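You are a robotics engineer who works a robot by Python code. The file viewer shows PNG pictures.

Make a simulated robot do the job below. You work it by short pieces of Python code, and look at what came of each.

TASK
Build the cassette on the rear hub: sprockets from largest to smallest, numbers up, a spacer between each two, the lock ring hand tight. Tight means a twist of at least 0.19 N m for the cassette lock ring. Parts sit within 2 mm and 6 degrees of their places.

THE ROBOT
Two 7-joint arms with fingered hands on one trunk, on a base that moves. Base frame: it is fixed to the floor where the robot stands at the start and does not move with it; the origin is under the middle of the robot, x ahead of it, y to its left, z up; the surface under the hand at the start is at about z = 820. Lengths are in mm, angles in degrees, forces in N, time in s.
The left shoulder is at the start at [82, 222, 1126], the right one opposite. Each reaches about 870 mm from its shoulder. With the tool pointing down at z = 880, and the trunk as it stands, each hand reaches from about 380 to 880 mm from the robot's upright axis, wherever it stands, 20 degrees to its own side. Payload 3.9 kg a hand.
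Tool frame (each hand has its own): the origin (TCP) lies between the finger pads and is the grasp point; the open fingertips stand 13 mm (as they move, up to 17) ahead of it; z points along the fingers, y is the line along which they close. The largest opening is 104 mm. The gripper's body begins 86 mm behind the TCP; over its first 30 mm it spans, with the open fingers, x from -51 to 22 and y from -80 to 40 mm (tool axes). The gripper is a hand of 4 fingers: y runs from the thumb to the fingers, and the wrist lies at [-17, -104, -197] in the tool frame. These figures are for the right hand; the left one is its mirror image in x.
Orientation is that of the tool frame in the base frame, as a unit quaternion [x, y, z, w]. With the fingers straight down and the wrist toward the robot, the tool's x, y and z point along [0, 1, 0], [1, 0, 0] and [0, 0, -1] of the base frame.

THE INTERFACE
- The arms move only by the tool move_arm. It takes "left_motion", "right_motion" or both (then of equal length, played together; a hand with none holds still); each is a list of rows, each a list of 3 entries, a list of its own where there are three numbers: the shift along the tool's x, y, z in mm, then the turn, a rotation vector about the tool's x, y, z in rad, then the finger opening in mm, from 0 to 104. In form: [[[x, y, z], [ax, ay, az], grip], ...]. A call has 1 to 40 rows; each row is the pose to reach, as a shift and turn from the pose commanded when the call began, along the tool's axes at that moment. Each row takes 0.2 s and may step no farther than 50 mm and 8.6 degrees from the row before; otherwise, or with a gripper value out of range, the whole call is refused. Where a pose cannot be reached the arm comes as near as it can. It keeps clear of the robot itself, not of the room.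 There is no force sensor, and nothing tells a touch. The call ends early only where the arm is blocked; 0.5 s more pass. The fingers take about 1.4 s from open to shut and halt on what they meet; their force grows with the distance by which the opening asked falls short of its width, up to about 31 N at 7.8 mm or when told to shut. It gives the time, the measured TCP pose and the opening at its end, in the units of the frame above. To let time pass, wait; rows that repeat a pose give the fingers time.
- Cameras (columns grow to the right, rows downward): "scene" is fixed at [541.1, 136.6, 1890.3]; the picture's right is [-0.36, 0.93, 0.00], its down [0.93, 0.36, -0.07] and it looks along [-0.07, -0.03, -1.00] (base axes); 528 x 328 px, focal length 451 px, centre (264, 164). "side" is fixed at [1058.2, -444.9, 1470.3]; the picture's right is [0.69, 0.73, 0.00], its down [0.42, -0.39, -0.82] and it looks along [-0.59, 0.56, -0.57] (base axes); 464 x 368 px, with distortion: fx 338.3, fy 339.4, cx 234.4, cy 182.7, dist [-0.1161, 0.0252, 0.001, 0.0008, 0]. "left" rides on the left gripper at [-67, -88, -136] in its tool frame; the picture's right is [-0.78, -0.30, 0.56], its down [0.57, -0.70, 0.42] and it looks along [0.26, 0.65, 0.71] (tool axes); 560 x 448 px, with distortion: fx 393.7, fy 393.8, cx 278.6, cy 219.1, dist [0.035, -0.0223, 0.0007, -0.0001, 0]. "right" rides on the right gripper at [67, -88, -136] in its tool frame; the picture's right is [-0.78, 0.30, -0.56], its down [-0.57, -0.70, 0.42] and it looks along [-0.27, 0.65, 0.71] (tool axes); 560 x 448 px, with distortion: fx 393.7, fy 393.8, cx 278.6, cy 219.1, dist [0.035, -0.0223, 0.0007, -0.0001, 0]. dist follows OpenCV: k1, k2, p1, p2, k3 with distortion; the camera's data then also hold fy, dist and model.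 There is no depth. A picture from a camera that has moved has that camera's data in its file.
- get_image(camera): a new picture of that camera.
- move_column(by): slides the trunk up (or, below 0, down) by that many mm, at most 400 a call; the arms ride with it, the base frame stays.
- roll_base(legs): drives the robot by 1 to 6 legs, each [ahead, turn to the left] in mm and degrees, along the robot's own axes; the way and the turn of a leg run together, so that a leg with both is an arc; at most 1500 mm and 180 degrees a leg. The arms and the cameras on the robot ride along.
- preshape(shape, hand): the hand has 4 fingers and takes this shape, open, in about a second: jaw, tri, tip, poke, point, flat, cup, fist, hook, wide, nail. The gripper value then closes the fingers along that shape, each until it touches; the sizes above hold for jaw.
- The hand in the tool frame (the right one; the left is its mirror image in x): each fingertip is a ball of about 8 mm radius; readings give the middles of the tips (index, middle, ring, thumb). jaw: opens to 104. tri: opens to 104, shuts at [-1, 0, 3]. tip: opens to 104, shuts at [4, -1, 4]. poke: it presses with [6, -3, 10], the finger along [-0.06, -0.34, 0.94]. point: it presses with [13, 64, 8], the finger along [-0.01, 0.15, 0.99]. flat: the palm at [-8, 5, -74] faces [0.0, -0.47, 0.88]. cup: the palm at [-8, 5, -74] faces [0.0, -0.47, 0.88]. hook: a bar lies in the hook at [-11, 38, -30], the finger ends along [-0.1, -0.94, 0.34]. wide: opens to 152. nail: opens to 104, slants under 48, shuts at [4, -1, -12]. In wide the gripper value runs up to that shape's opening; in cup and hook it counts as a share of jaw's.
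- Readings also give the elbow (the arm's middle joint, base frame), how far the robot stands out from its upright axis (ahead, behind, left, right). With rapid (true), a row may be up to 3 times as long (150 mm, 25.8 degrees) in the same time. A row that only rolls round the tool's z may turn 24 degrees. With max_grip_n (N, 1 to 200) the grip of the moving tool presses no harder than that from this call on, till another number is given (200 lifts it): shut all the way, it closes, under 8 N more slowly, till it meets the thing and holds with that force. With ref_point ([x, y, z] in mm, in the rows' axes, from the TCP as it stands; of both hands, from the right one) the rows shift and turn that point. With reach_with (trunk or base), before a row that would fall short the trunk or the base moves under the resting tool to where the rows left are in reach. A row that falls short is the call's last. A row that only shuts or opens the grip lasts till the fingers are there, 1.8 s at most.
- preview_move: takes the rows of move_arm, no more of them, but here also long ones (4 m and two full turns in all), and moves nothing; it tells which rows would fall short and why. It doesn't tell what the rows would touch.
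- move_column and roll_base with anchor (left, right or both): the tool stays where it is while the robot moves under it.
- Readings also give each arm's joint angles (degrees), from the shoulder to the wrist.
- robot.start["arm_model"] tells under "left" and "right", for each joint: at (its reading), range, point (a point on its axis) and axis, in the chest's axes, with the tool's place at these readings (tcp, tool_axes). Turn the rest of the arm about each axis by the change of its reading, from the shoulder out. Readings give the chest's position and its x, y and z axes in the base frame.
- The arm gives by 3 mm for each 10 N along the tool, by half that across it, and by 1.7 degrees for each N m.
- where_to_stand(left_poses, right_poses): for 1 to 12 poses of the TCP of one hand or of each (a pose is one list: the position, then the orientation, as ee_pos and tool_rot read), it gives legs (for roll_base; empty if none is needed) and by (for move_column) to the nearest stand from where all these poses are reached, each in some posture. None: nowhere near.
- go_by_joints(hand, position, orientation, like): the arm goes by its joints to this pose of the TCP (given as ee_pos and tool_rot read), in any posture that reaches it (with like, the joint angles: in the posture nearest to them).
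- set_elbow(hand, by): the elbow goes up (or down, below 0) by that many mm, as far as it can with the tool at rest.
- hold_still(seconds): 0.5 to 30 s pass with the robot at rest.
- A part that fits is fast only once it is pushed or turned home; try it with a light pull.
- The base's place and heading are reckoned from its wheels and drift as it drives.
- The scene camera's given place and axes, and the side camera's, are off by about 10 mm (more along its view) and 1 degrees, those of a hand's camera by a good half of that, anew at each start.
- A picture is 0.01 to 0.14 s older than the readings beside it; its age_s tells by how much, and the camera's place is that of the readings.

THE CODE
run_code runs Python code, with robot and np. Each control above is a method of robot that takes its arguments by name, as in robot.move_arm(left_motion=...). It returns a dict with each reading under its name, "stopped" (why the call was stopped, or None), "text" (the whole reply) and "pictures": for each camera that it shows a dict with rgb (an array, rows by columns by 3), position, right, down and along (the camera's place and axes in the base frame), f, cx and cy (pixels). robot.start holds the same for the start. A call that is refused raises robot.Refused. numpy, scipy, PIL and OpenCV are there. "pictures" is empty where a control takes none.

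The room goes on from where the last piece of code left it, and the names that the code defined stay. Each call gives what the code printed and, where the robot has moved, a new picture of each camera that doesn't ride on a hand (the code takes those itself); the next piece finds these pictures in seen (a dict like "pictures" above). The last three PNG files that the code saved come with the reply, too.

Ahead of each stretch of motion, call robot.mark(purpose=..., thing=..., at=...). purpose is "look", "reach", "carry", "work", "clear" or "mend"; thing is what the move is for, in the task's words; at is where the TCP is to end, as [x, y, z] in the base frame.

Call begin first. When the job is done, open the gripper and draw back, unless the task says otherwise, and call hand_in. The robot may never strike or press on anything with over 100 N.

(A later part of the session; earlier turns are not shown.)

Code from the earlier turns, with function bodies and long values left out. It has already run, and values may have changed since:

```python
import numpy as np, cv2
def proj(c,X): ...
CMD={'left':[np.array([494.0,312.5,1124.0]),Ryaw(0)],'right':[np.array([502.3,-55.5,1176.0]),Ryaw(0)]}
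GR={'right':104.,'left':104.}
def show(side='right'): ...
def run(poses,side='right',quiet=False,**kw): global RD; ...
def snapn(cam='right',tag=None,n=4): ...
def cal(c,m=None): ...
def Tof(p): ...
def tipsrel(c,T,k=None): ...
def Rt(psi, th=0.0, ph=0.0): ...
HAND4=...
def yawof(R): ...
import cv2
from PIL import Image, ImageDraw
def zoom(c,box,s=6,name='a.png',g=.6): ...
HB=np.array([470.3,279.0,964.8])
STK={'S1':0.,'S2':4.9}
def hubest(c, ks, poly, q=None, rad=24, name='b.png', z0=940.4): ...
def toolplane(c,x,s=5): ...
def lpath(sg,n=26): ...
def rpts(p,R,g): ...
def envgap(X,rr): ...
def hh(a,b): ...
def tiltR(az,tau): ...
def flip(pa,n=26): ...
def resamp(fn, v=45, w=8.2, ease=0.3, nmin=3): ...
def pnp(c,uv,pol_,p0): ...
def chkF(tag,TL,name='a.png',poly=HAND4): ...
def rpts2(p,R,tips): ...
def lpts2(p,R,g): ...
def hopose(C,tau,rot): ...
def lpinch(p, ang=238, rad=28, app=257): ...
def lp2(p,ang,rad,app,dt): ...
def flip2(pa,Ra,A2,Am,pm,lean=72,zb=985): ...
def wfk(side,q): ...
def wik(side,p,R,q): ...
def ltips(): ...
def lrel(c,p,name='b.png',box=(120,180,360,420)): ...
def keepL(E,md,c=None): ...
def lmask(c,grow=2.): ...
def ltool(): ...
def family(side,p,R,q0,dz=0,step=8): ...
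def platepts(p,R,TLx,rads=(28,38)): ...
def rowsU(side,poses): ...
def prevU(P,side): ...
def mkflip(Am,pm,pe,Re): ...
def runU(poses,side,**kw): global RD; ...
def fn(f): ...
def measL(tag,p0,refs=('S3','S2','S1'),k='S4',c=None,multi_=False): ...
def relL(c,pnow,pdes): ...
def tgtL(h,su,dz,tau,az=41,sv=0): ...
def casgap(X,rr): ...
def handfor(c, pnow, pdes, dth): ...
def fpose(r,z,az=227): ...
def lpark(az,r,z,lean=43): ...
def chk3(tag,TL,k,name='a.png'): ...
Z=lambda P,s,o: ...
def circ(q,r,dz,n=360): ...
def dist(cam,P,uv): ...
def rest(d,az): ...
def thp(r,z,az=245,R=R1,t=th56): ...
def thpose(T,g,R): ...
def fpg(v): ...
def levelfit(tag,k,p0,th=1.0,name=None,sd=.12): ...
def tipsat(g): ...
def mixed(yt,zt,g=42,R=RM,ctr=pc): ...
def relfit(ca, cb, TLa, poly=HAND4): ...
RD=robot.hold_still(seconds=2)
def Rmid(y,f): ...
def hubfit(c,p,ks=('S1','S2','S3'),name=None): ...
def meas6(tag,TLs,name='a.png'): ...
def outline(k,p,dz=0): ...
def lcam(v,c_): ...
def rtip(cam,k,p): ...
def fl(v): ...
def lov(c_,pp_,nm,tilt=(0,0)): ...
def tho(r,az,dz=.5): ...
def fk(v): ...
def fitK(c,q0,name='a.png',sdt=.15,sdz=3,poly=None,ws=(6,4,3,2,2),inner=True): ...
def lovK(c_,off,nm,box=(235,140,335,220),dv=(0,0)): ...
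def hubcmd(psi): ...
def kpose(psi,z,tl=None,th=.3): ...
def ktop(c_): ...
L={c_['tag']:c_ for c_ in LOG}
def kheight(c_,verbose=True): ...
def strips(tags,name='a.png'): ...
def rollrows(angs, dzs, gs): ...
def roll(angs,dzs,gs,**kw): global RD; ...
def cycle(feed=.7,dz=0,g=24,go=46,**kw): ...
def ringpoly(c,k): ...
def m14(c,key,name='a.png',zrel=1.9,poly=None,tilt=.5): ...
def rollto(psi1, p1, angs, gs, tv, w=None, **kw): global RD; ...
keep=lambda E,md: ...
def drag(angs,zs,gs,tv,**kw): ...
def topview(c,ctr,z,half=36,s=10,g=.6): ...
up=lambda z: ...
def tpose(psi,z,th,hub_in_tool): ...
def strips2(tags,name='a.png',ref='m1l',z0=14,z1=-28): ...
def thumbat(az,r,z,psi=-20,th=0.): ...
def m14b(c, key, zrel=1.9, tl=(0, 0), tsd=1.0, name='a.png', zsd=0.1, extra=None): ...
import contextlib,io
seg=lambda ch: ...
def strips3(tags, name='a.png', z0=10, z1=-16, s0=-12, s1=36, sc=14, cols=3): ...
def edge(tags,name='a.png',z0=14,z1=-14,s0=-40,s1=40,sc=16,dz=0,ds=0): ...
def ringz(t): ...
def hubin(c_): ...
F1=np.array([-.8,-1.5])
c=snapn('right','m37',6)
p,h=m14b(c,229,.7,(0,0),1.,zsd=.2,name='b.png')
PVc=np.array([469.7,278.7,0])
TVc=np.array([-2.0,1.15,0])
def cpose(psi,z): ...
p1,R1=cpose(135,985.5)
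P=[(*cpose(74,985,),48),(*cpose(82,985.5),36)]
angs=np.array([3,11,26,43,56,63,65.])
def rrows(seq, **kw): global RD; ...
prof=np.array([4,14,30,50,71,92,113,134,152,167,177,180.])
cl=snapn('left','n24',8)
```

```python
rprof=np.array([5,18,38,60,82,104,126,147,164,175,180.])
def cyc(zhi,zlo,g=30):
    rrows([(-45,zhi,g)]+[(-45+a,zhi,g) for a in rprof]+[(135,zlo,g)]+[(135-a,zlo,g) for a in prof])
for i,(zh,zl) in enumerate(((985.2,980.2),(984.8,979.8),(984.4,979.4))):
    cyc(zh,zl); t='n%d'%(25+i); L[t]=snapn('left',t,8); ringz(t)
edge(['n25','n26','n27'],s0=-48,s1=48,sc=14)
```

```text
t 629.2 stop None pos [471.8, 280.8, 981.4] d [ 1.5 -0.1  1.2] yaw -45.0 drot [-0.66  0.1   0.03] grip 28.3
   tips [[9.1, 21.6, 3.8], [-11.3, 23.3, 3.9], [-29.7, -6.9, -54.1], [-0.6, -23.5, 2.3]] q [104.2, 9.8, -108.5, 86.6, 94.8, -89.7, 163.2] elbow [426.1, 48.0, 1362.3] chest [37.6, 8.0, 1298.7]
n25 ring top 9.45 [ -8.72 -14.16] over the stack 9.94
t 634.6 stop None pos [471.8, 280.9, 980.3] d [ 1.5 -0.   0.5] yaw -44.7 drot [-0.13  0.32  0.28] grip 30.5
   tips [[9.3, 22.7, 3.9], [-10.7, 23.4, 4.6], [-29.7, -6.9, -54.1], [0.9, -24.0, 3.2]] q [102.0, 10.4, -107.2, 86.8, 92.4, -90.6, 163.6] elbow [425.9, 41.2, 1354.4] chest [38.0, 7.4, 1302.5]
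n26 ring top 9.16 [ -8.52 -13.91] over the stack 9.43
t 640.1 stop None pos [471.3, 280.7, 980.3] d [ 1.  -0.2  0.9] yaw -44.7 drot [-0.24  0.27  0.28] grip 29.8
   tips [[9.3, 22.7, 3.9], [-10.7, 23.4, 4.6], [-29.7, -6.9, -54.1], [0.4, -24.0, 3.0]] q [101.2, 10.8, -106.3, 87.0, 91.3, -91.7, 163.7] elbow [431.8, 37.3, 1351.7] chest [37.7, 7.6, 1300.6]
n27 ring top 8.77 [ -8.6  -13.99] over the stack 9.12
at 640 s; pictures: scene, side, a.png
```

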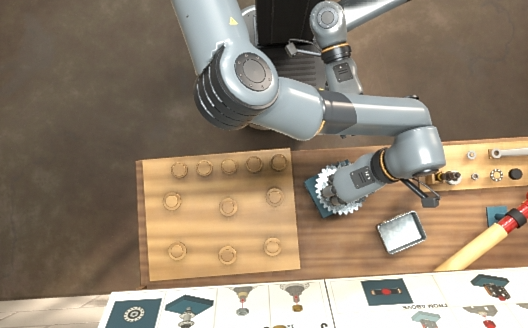

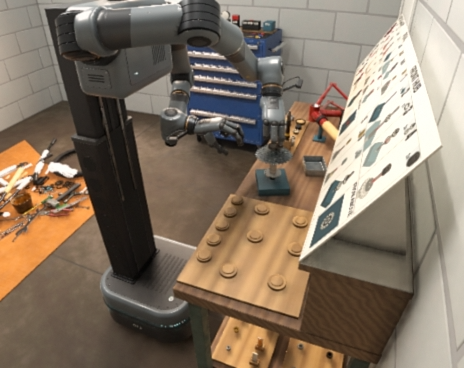

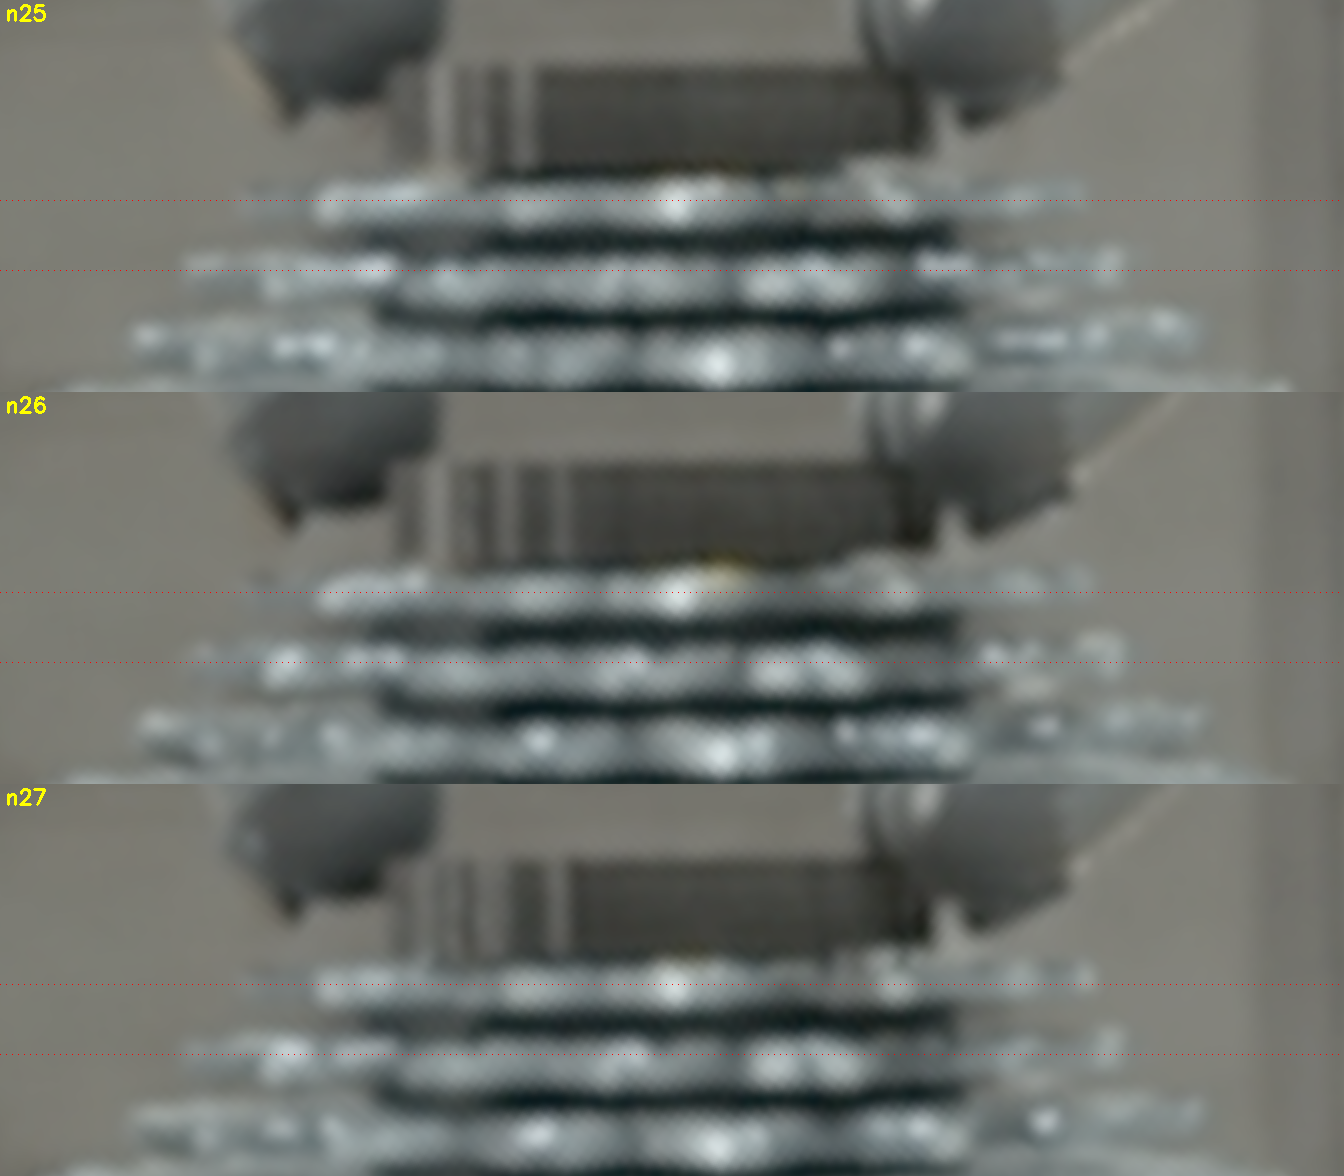

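```python
for i,(zh,zl) in enumerate(((984.5,978.2),(984.2,977.6))):
    cyc(zh,zl,26.5); t='n%d'%(28+i); L[t]=snapn('left',t,8); ringz(t)
edge(['n27','n28','n29'],s0=-48,s1=48,sc=14)
c=snapn('right','m38',6); L['m38']=c; hubest(c,['S1','S2','S3'],HAND4,np.r_[HB[:2],HB[2]+1,0,0,0],rad=32,name=None)
zoom(c,(160,210,360,420),5,'b.png',.5)
```

```text
t 645.6 stop None pos [473.1, 281.1, 982.7] d [2.8 0.2 4.5] yaw -44.8 drot [-0.66  0.1   0.18] grip 28.0
   tips [[9.3, 19.9, 4.6], [-11.9, 21.2, 3.7], [-29.7, -6.9, -54.1], [1.9, -23.5, 2.4]] q [100.9, 10.7, -106.0, 86.6, 91.1, -92.4, 163.3] elbow [434.0, 39.0, 1350.9] chest [36.0, 6.6, 1300.9]
n28 ring top 8.46 [ -8.84 -14.28] over the stack 9.07
t 651.3 stop None pos [473.0, 280.9, 982.6] d [ 2.7 -0.   5. ] yaw -44.5 drot [-0.51  0.04  0.54] grip 28.0
   tips [[9.3, 19.9, 4.6], [-11.9, 21.2, 3.7], [-29.7, -6.9, -54.1], [1.1, -22.4, 3.3]] q [102.3, 11.1, -106.4, 87.4, 92.0, -91.8, 163.2] elbow [433.5, 38.5, 1352.0] chest [36.3, 5.6, 1294.8]
n29 ring top 8.27 [ -9.02 -14.43] over the stack 9.05
score 48 S1 [ 471.35  278.55  939.79   -0.1     0.04 -130.27] 33 med 0.13 [0.07 0.14 0.22 0.1  0.13 0.07]
score 55 S2 [ 471.41  278.99  946.     -0.02    0.01 -130.61] 20 med 0.09 [0.08 0.17 0.22 0.11 0.13 0.1 ]
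score 49 S3 [ 471.35  279.1   950.52    0.09    0.04 -129.41] 15 med 0.17 [0.13 0.23 0.32 0.14 0.14 0.18]
hub [[471.75, 278.5, 963.99], [471.14, 279.39, 965.3], [471.55, 278.9, 964.82]]
at 651 s; pictures: scene, side, a.png, b.png
```

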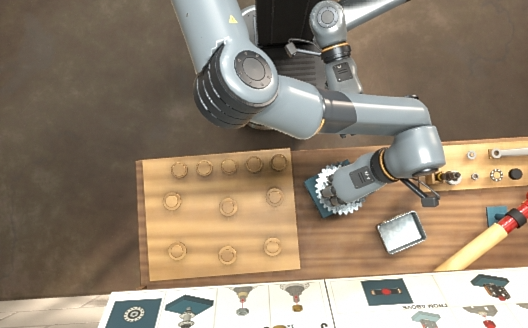

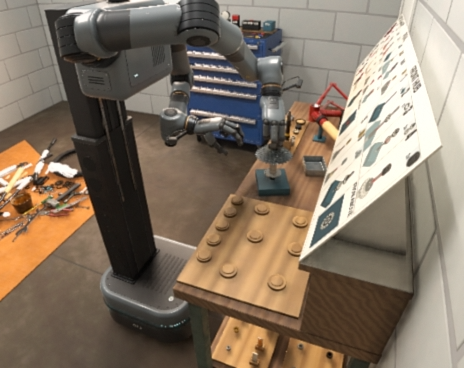

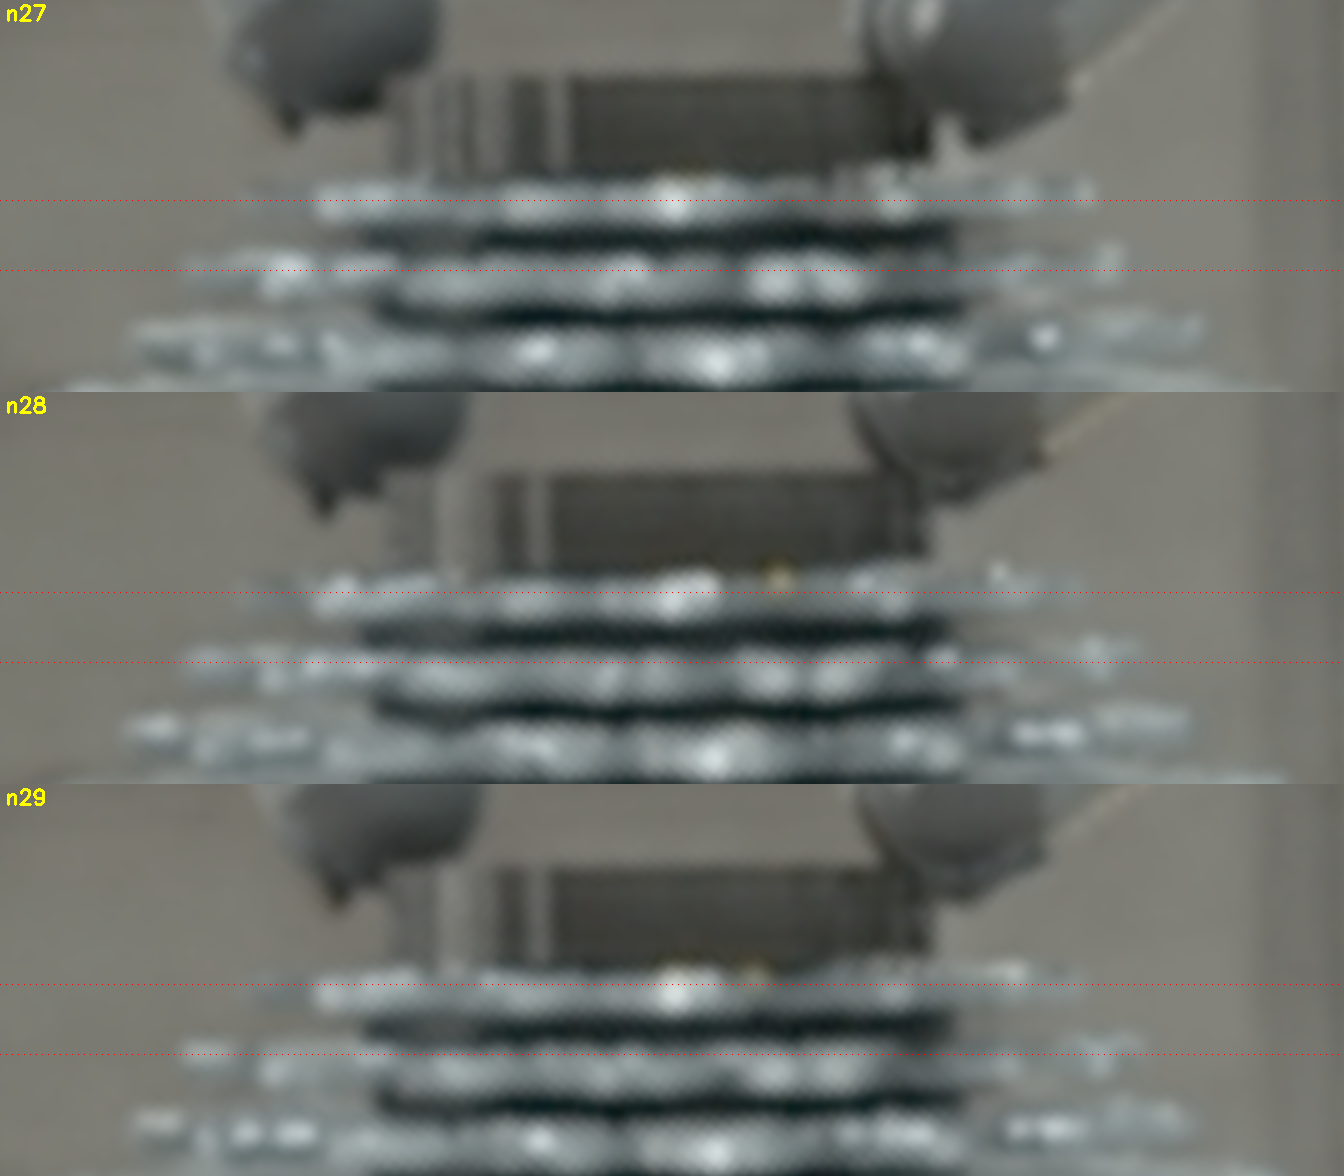

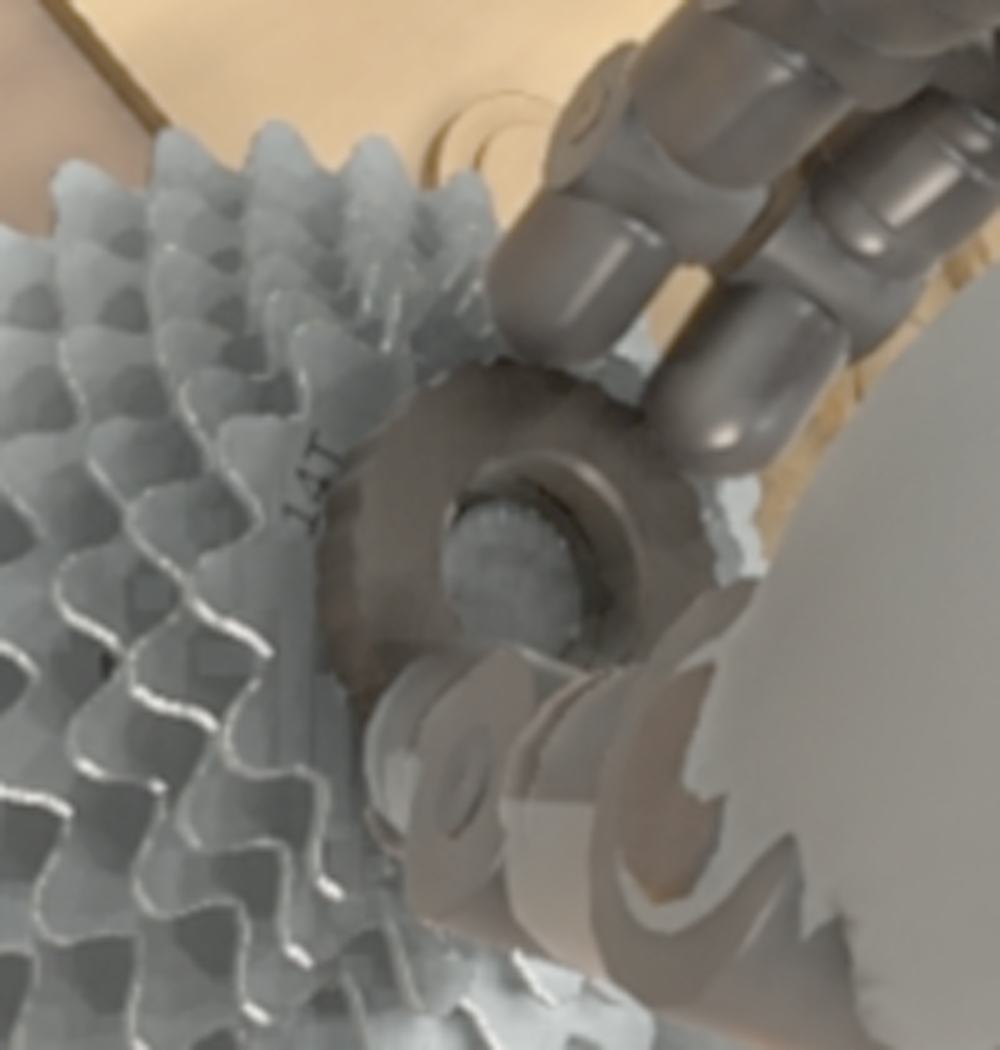

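```python
def unwrap(c,ztop,name=None,a0=-40,a1=40,half=False):
    # ring flank as seen by the right camera, unrolled over azimuth
    with contextlib.redirect_stdout(io.StringIO()): h,o=hubest(c,['S1','S2','S3'],HAND4,np.r_[HB[:2],HB[2]+1.,0,0,0],rad=32,name=None)
    cam=cal(c); d=np.array(cam['position'])[:2]-h[:2]; ac=np.degrees(np.arctan2(d[1],d[0]))
    az=np.arange(120,300,.25); zs=np.arange(ztop+3,ztop-10,-.1)
    X=h+np.stack([np.cos(np.radians(az))[None]*19.3+0*zs[:,None],np.sin(np.radians(az))[None]*19.3+0*zs[:,None],zs[:,None]+0*az[None]],-1)
    uv=proj(cam,X.reshape(-1,3)).reshape(len(zs),len(az),2).astype(np.float32)
    im=cv2.remap(c['img'].astype(np.float32),uv[...,0],uv[...,1],cv2.INTER_CUBIC); im=np.clip((np.clip(im,0,255)/110.)**.7*255,0,255).astype(np.uint8)
    for a in range(120,300,10): im[:6 if a%30 else 14,int((a-120)*4)]=(255,0,0)
    cv2.putText(im,'%s cam %.0f'%(c['tag'],ac%360),(5,125),0,.5,(255,255,0),1)
    return im
Image.fromarray(cv2.resize(np.vstack([unwrap(L[t],9.5) for t in ('m33','m34','m35','m36','m37')]),None,fx=2,fy=2,interpolation=cv2.INTER_CUBIC)).save('a.png')
```

```text
at 651 s; pictures: a.png
```

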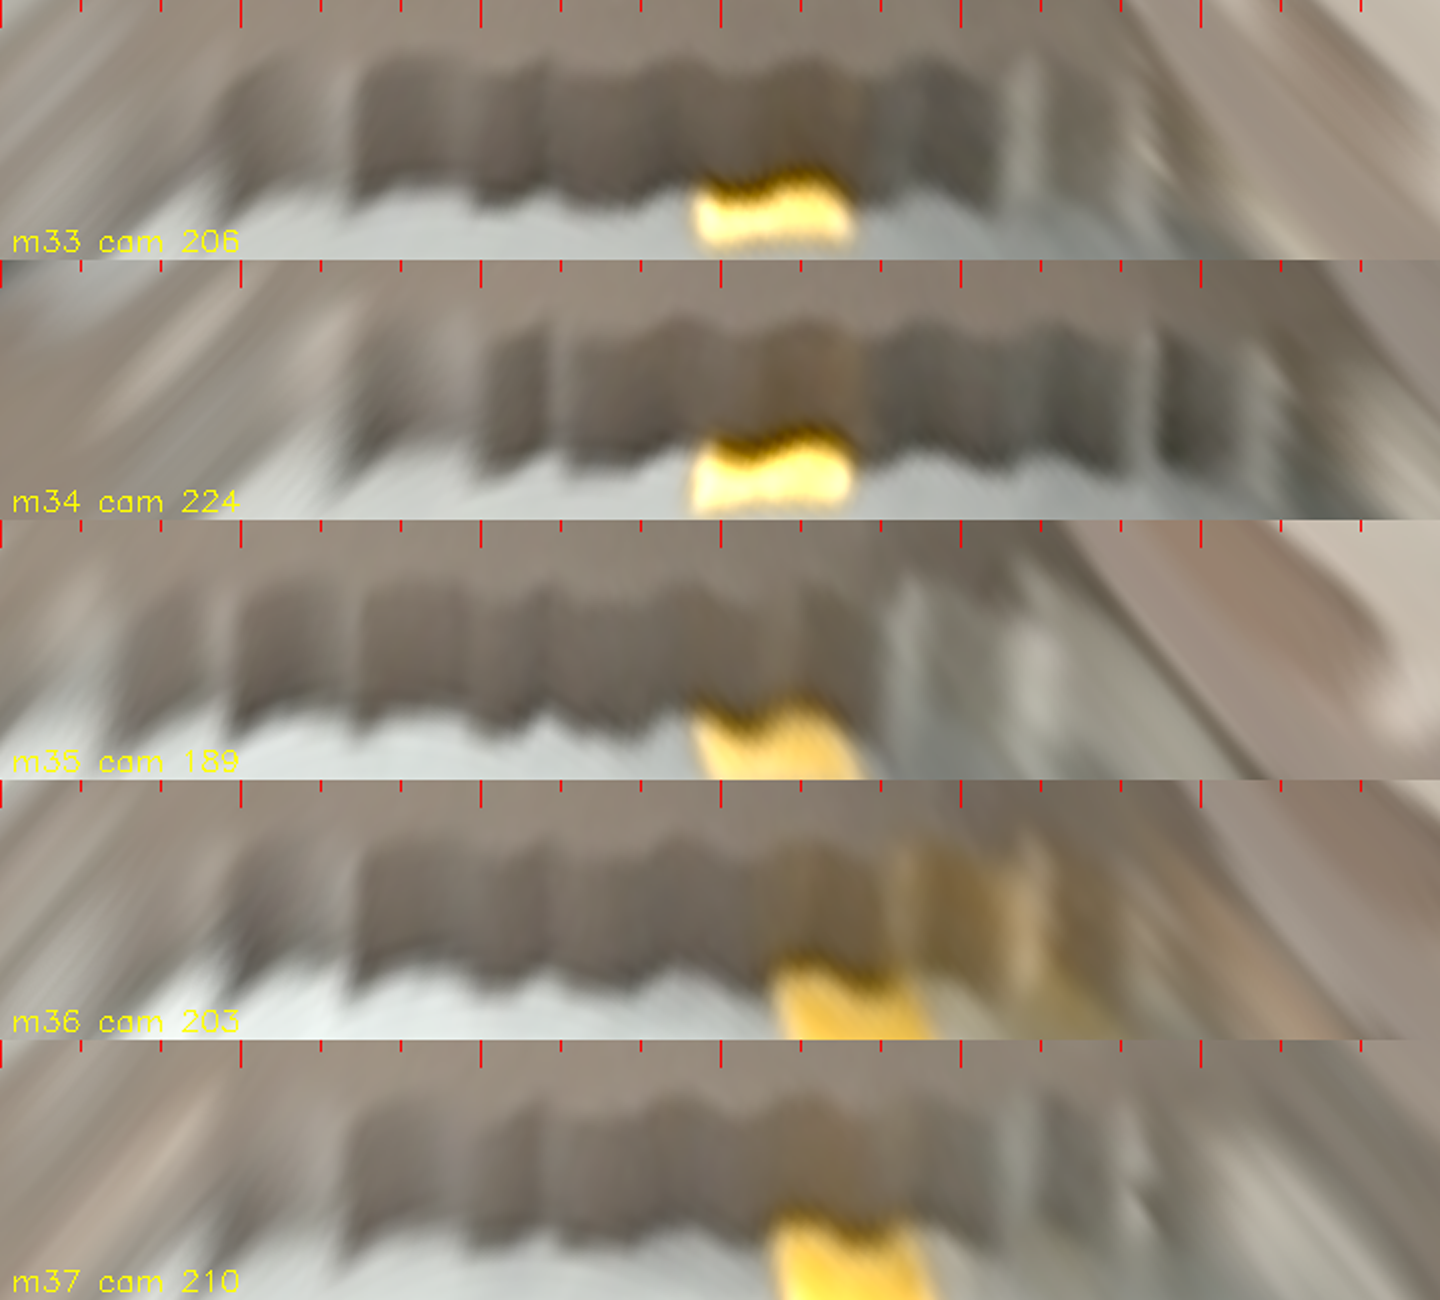

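```python
rp=np.array([5,18,38,60,82,104,120,130,135.])
rrows([(-45,984.5,26.5)]+[(-45+a,984.5,g) for a,g in zip(rp,[30,36,42]+[42]*6)]+[(90,980,42),(90,977.7,42)])
c=snapn('right','t0',6); L['t0']=c; hubin(c)
L['n30']=snapn('left','n30',10); ringz('n30')
rrows([(90,977.7,16),(90,975.5,16),(90,974,16)],max_grip_n=20)
c=snapn('right','t1',6); L['t1']=c
L['n31']=snapn('left','n31',10); ringz('n31')
edge(['n30','n31'],s0=-48,s1=48,sc=14)
Image.fromarray(cv2.resize(np.vstack([unwrap(L[t],7.9) for t in ('t0','t1')]),None,fx=2,fy=2,interpolation=cv2.INTER_CUBIC)).save('b.png')
```

```text
t 653.9 stop None pos [467.2, 278.2, 978.2] d [-0.5  0.6  0.5] yaw 89.9 drot [-0.57  0.   -0.11] grip 42.3
   tips [[8.8, 29.1, 3.9], [-11.1, 28.5, 4.2], [-29.7, -6.9, -54.1], [-0.5, -30.0, 3.6]] q [106.5, 39.0, -130.6, 106.5, 21.1, -4.9, 88.9] elbow [482.8, -86.2, 1408.1] chest [38.0, 7.6, 1299.9]
t0 yaw 90 hub in cmd [468.76 278.42 964.45] off [-0.37  0.01] in tool [-1.06  0.87 13.25]
n30 ring top 8.76 [ -8.57 -13.98] over the stack 9.09
t 655.4 stop None pos [466.9, 278.2, 981.2] d [-0.8  0.6  7.2] yaw 89.8 drot [-0.23 -0.11 -0.23] grip 28.1
   tips [[7.7, 17.9, 1.9], [-10.6, 21.8, 2.9], [-29.4, -7.5, -60.4], [-0.4, -18.8, 1.4]] q [106.6, 39.1, -130.3, 106.6, 21.2, -5.0, 89.0] elbow [484.3, -86.5, 1404.8] chest [37.0, 6.1, 1298.7]
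n31 ring top 8.33 [ -8.88 -14.3 ] over the stack 8.98
at 655 s; pictures: scene, side, a.png, b.png
```

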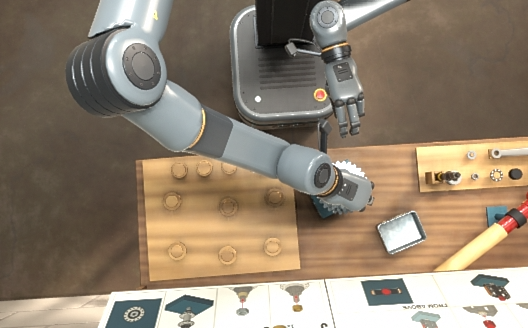

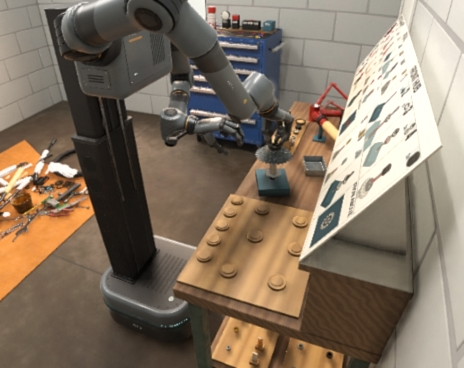

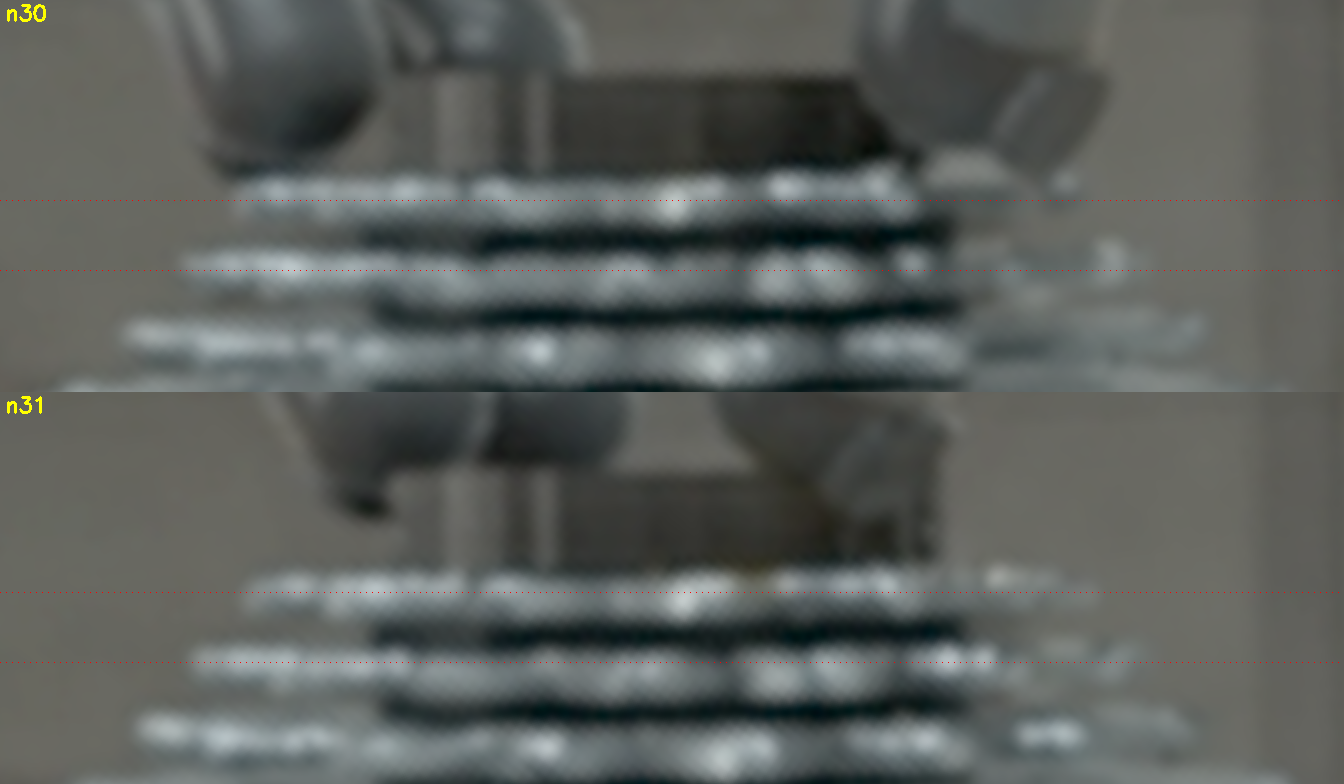

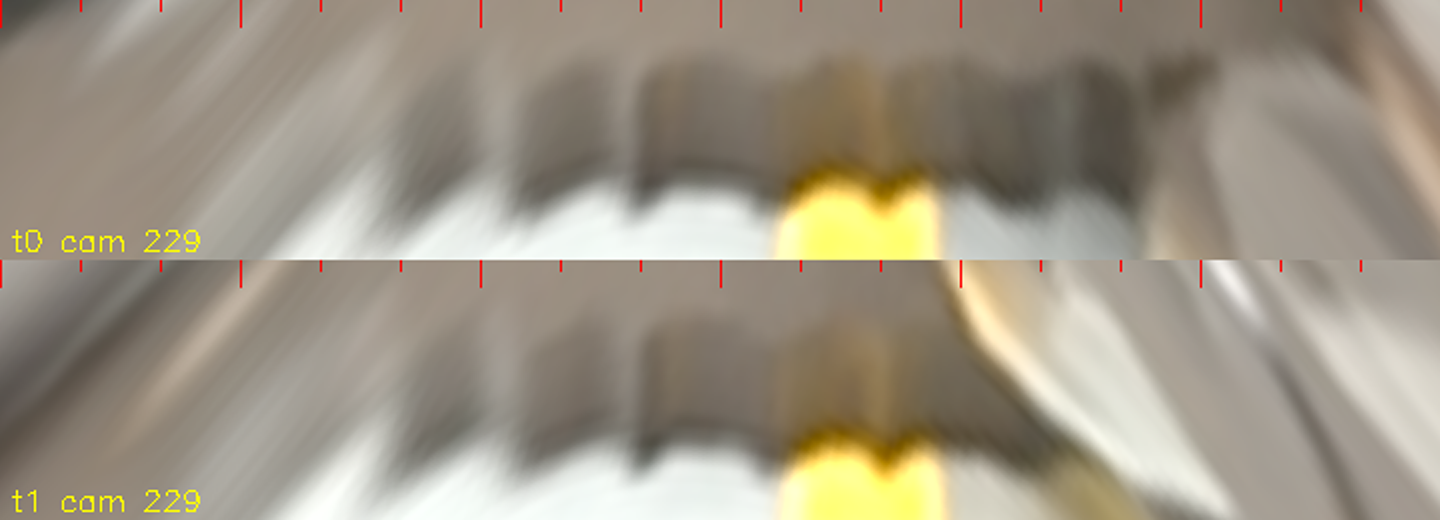

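```python
rrows([(88,974,16),(84,974,16),(80,974,16),(78,974,16)])
c=snapn('right','t2',6); L['t2']=c
L['n32']=snapn('left','n32',10); ringz('n32')
edge(['n31','n32'],s0=-48,s1=48,sc=14)
Image.fromarray(cv2.resize(np.vstack([unwrap(L[t],7.9) for t in ('t0','t1','t2')]),None,fx=2,fy=2,interpolation=cv2.INTER_CUBIC)).save('b.png')
h,o=hubest(c,['S1','S2','S3'],HAND4,np.r_[HB[:2],HB[2]+1,0,0,0],rad=32,name=None)
```

```text
t 656.6 stop None pos [465.4, 280.1, 981.6] d [-2.1  2.1  7.6] yaw 78.5 drot [-0.13 -0.1   0.52] grip 26.0
   tips [[7.9, 16.6, 2.8], [-10.6, 21.8, 2.9], [-29.5, -4.4, -63.4], [-3.7, -18.3, 0.8]] q [106.2, 39.5, -128.7, 110.4, 22.4, -15.8, 96.7] elbow [485.5, -89.8, 1405.3] chest [36.6, 6.5, 1298.2]
n32 ring top 8.01 [ -9.21 -14.62] over the stack 8.97
score 62 S1 [ 469.22  279.51  940.94   -0.04    0.02 -130.51] 31 med 0.12 [0.09 0.12 0.2  0.12 0.13 0.07]
score 54 S2 [ 470.25  279.42  945.17    0.1    -0.05 -130.49] 19 med 0.13 [0.11 0.14 0.21 0.12 0.14 0.12]
score 39 S3 [ 470.03  279.99  950.1     0.09   -0.03 -129.12] 16 med 0.22 [0.16 0.2  0.3  0.13 0.15 0.16]
hub [[469.62, 279.46, 965.14], [469.98, 279.82, 964.47], [470.23, 279.79, 964.4]]
at 657 s; pictures: scene, side, a.png, b.png
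```

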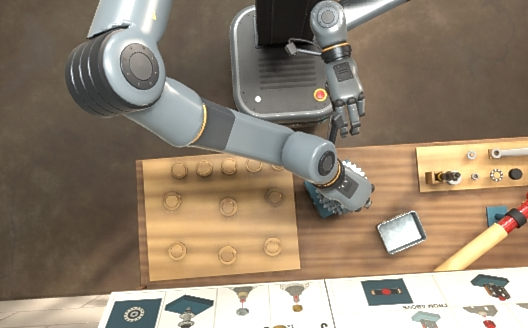

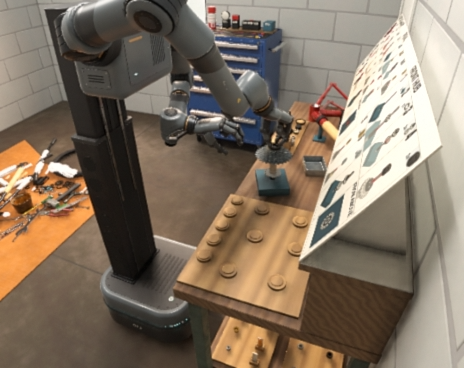

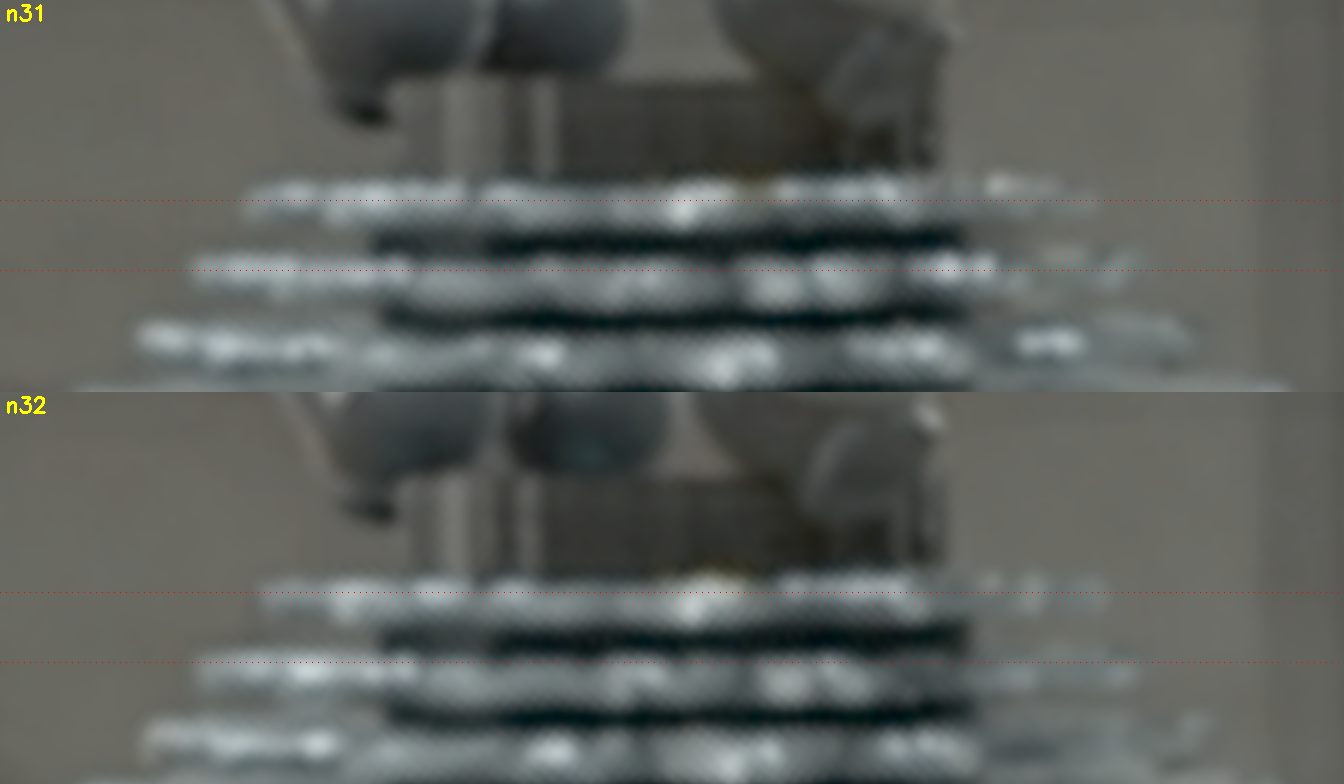

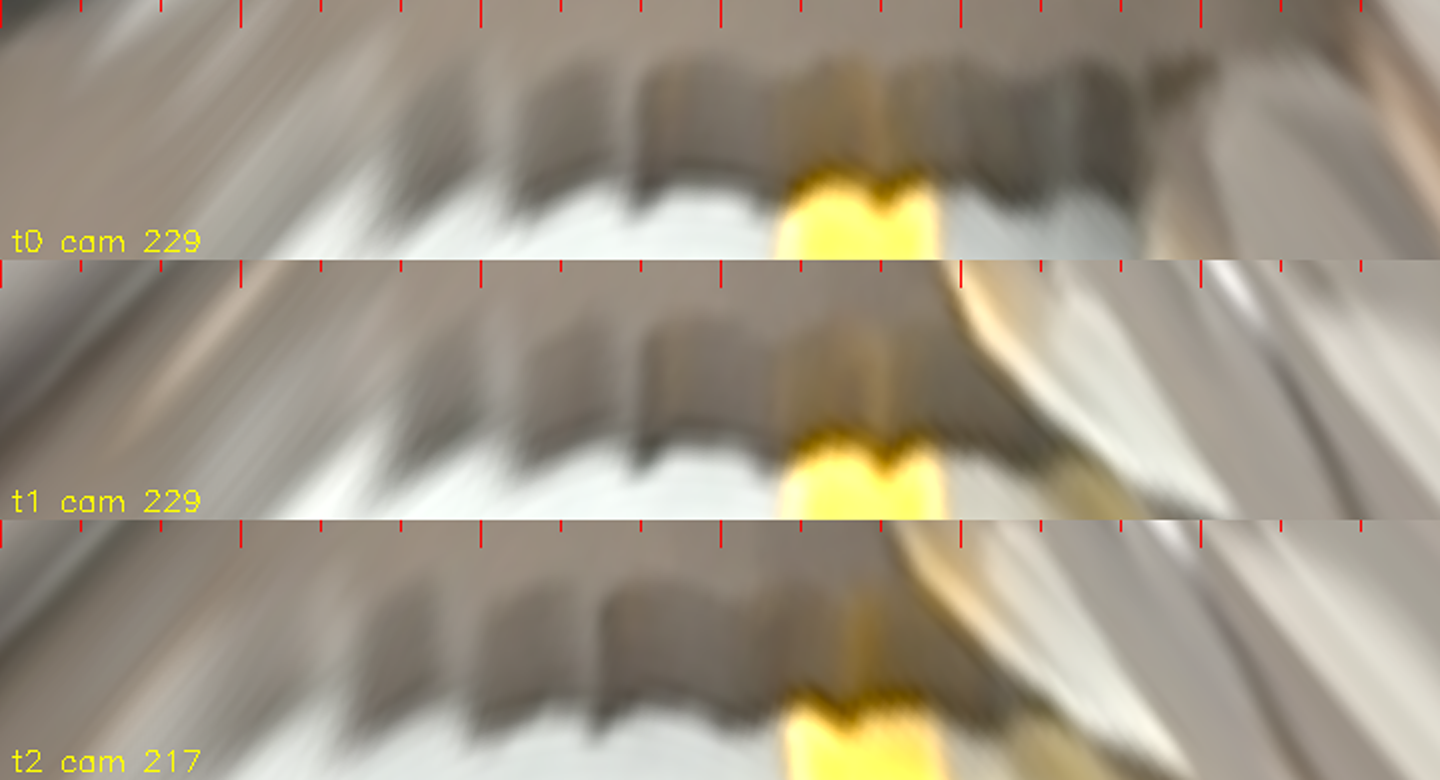

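```python
rrows([(76,974,16),(72,974,16),(68,974,16),(66,974,16)])
c=snapn('right','t3',6); L['t3']=c
L['n33']=snapn('left','n33',10); ringz('n33')
edge(['n32','n33'],s0=-48,s1=48,sc=14)
Image.fromarray(cv2.resize(np.vstack([unwrap(L[t],7.9) for t in ('t1','t2','t3')]),None,fx=2,fy=2,interpolation=cv2.INTER_CUBIC)).save('b.png')
h,o=hubest(c,['S1','S2','S3'],HAND4,np.r_[HB[:2],HB[2]+1,0,0,0],rad=32,name=None)
```

```text
t 657.7 stop None pos [464.8, 280.7, 980.7] d [-2.6  2.2  6.7] yaw 66.7 drot [ 0.09 -0.14  0.68] grip 25.5
   tips [[8.1, 16.2, 1.5], [-10.6, 21.8, 2.9], [-29.5, -4.4, -63.4], [-5.0, -17.6, 1.2]] q [105.5, 38.9, -126.6, 113.3, 26.2, -26.9, 103.1] elbow [489.5, -87.3, 1402.7] chest [36.5, 6.5, 1298.3]
n33 ring top 13.45 [ -9.36 -14.68] over the stack 14.52
score 59 S1 [ 469.6   280.18  940.12    0.01   -0.14 -130.77] 29 med 0.07 [0.11 0.11 0.21 0.13 0.12 0.08]
score 51 S2 [ 470.5   279.89  944.5     0.1    -0.06 -130.82] 16 med 0.09 [0.14 0.14 0.22 0.13 0.15 0.15]
score 44 S3 [ 470.39  280.14  949.29    0.05   -0.04 -129.92] 14 med 0.11 [0.18 0.15 0.29 0.14 0.14 0.16]
hub [[470.0, 280.13, 964.32], [470.23, 280.29, 963.8], [470.59, 279.94, 963.59]]
at 658 s; pictures: scene, side, a.png, b.png
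```

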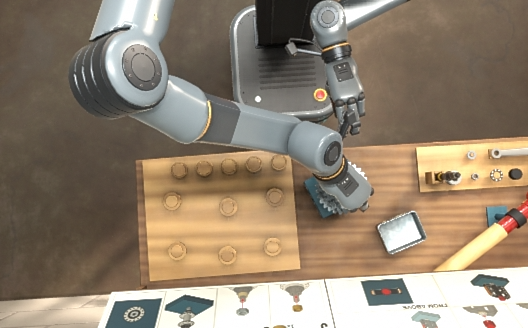

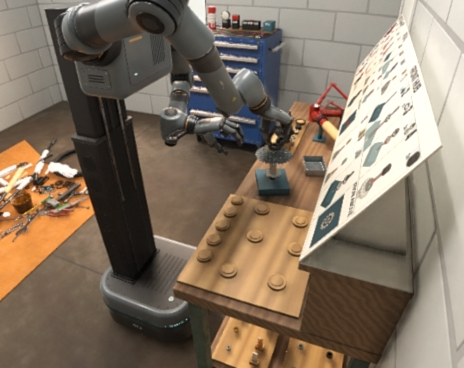

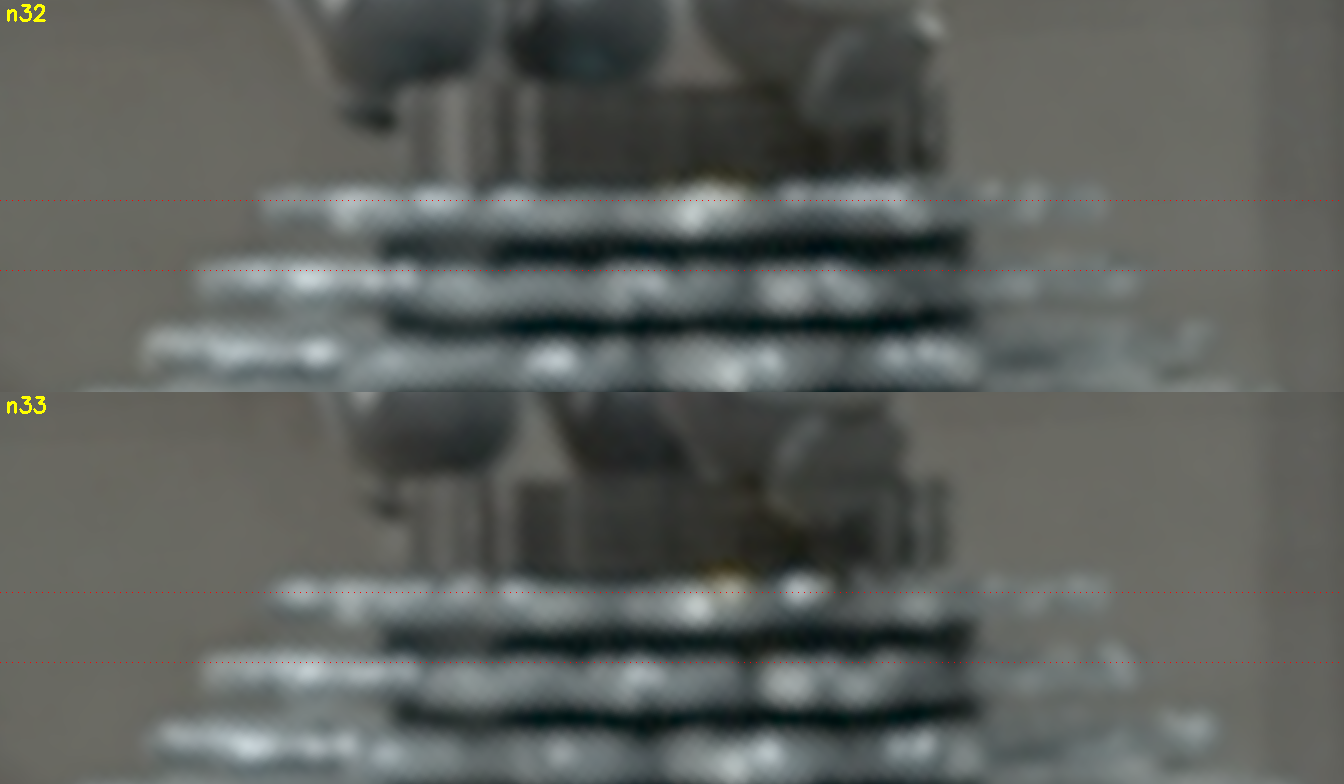

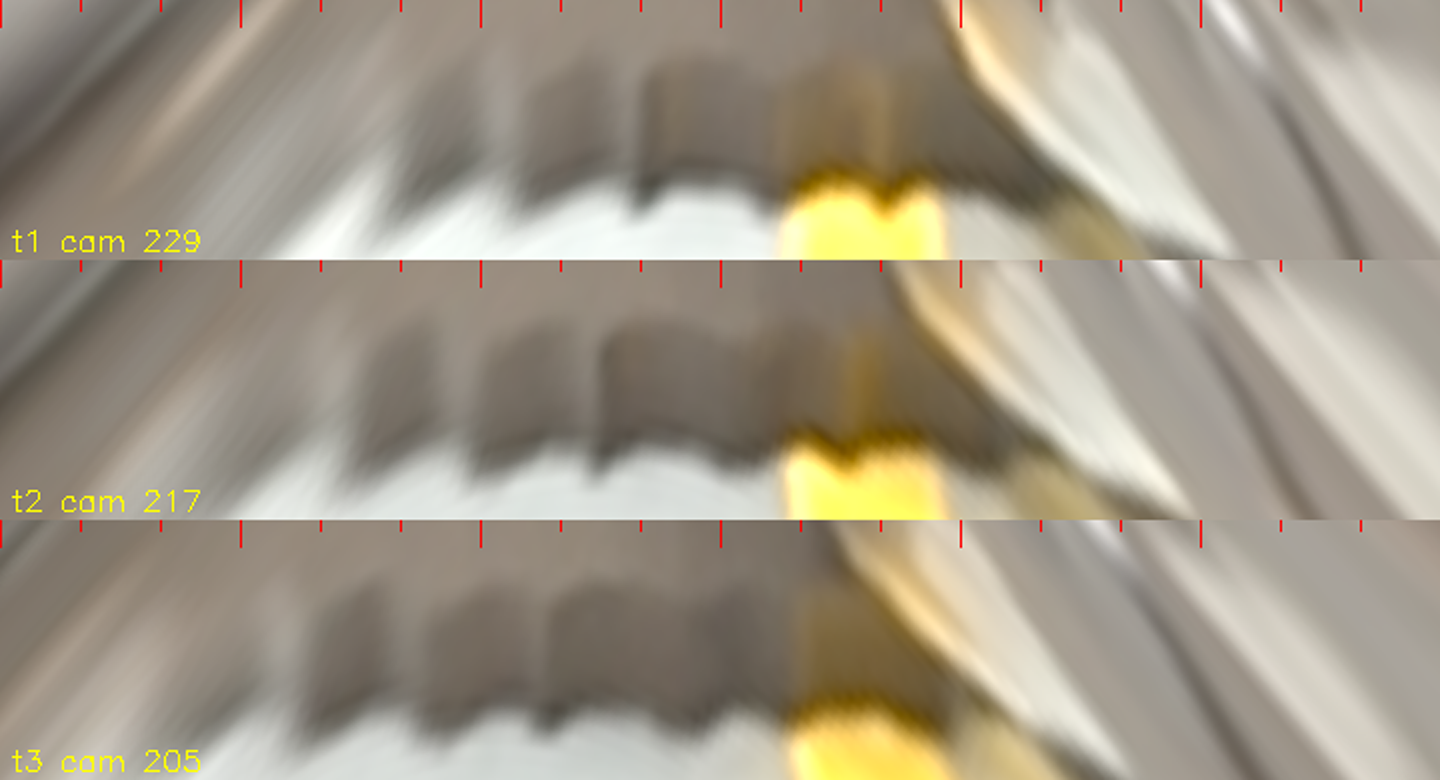

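```python
robot.mark(purpose='clear',thing='lock ring',at=[467,278,1005])
rrows([(66,978,16),(66,980.5,16),(66,981,50),(66,990,60),(66,1005,70)])
c=snapn('right','t4',6); L['t4']=c
L['n34']=snapn('left','n34',12); ringz('n34')
edge(['n23','n34'],s0=-64,s1=64,sc=11,z0=14,z1=-30)
Image.fromarray(cv2.resize(np.vstack([unwrap(L[t],7.9) for t in ('t3','t4')]),None,fx=2,fy=2,interpolation=cv2.INTER_CUBIC)).save('b.png')
zoom(c,(120,200,360,448),5,'c.png',.55)
STK.pop('S6',None); h,o=hubest(c,['S1','S2','S3','S4','S5'],HAND4,np.r_[HB[:2],HB[2]+.6,0,0,0],rad=31,name=None)
p,h=m14b(c,229,.6,(0,0),1.,zsd=.2,name=None)
```

```text
t 659.7 stop None pos [470.2, 277.2, 1004.6] d [ 2.8 -1.3 -0.4] yaw 66.2 drot [-0.45  0.1   0.21] grip 68.6
   tips [[11.2, 42.6, 4.1], [-10.6, 42.2, 4.5], [-30.3, -6.9, -54.2], [-0.5, -42.7, 3.2]] q [110.9, 39.9, -128.1, 115.7, 30.7, -25.5, 102.5] elbow [477.9, -84.6, 1430.4] chest [37.7, 8.5, 1299.7]
n34 ring top 8.73 [ -8.65 -14.06] over the stack 9.13
score 89 S1 [ 469.66  278.97  939.82    0.07    0.07 -130.39] 41 med 0.08 [0.1  0.07 0.2  0.12 0.09 0.04]
score 72 S2 [ 470.88  278.81  943.94    0.04   -0.21 -130.44] 28 med 0.18 [0.13 0.11 0.22 0.12 0.12 0.1 ]
score 58 S3 [ 470.55  279.22  949.08    0.01   -0.15 -129.21] 19 med 0.16 [0.18 0.13 0.3  0.14 0.13 0.15]
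score 38 S4 [ 471.29  278.77  952.89   -0.     -0.   -130.25] 8 med 0.04 [0.23 0.22 0.42 0.15 0.15 0.33]
score 28 S5 [ 470.25  279.44  958.91    0.06   -0.01 -128.75] 7 med 0.39 [0.34 0.31 0.75 0.15 0.15 0.32]
hub [[470.06, 278.92, 964.02], [470.61, 279.21, 963.24], [470.75, 279.02, 963.38], [471.49, 279.07, 962.19], [470.45, 279.54, 963.31]]
hub [[469.54, 278.41], [469.33, 279.4], [469.95, 278.48]]
score 43 S6 [469.26 278.64 965.87   0.06   0.41 228.28] 30 med 0.22 [0.11 0.06 0.18 0.3  0.24 0.11]
rel [-0.35 -0.13  0.57] tilt 0.4 az 351 along u -0.32 v 0.18 dkey 358.88
at 660 s; pictures: scene, side, a.png, b.png, c.png
```

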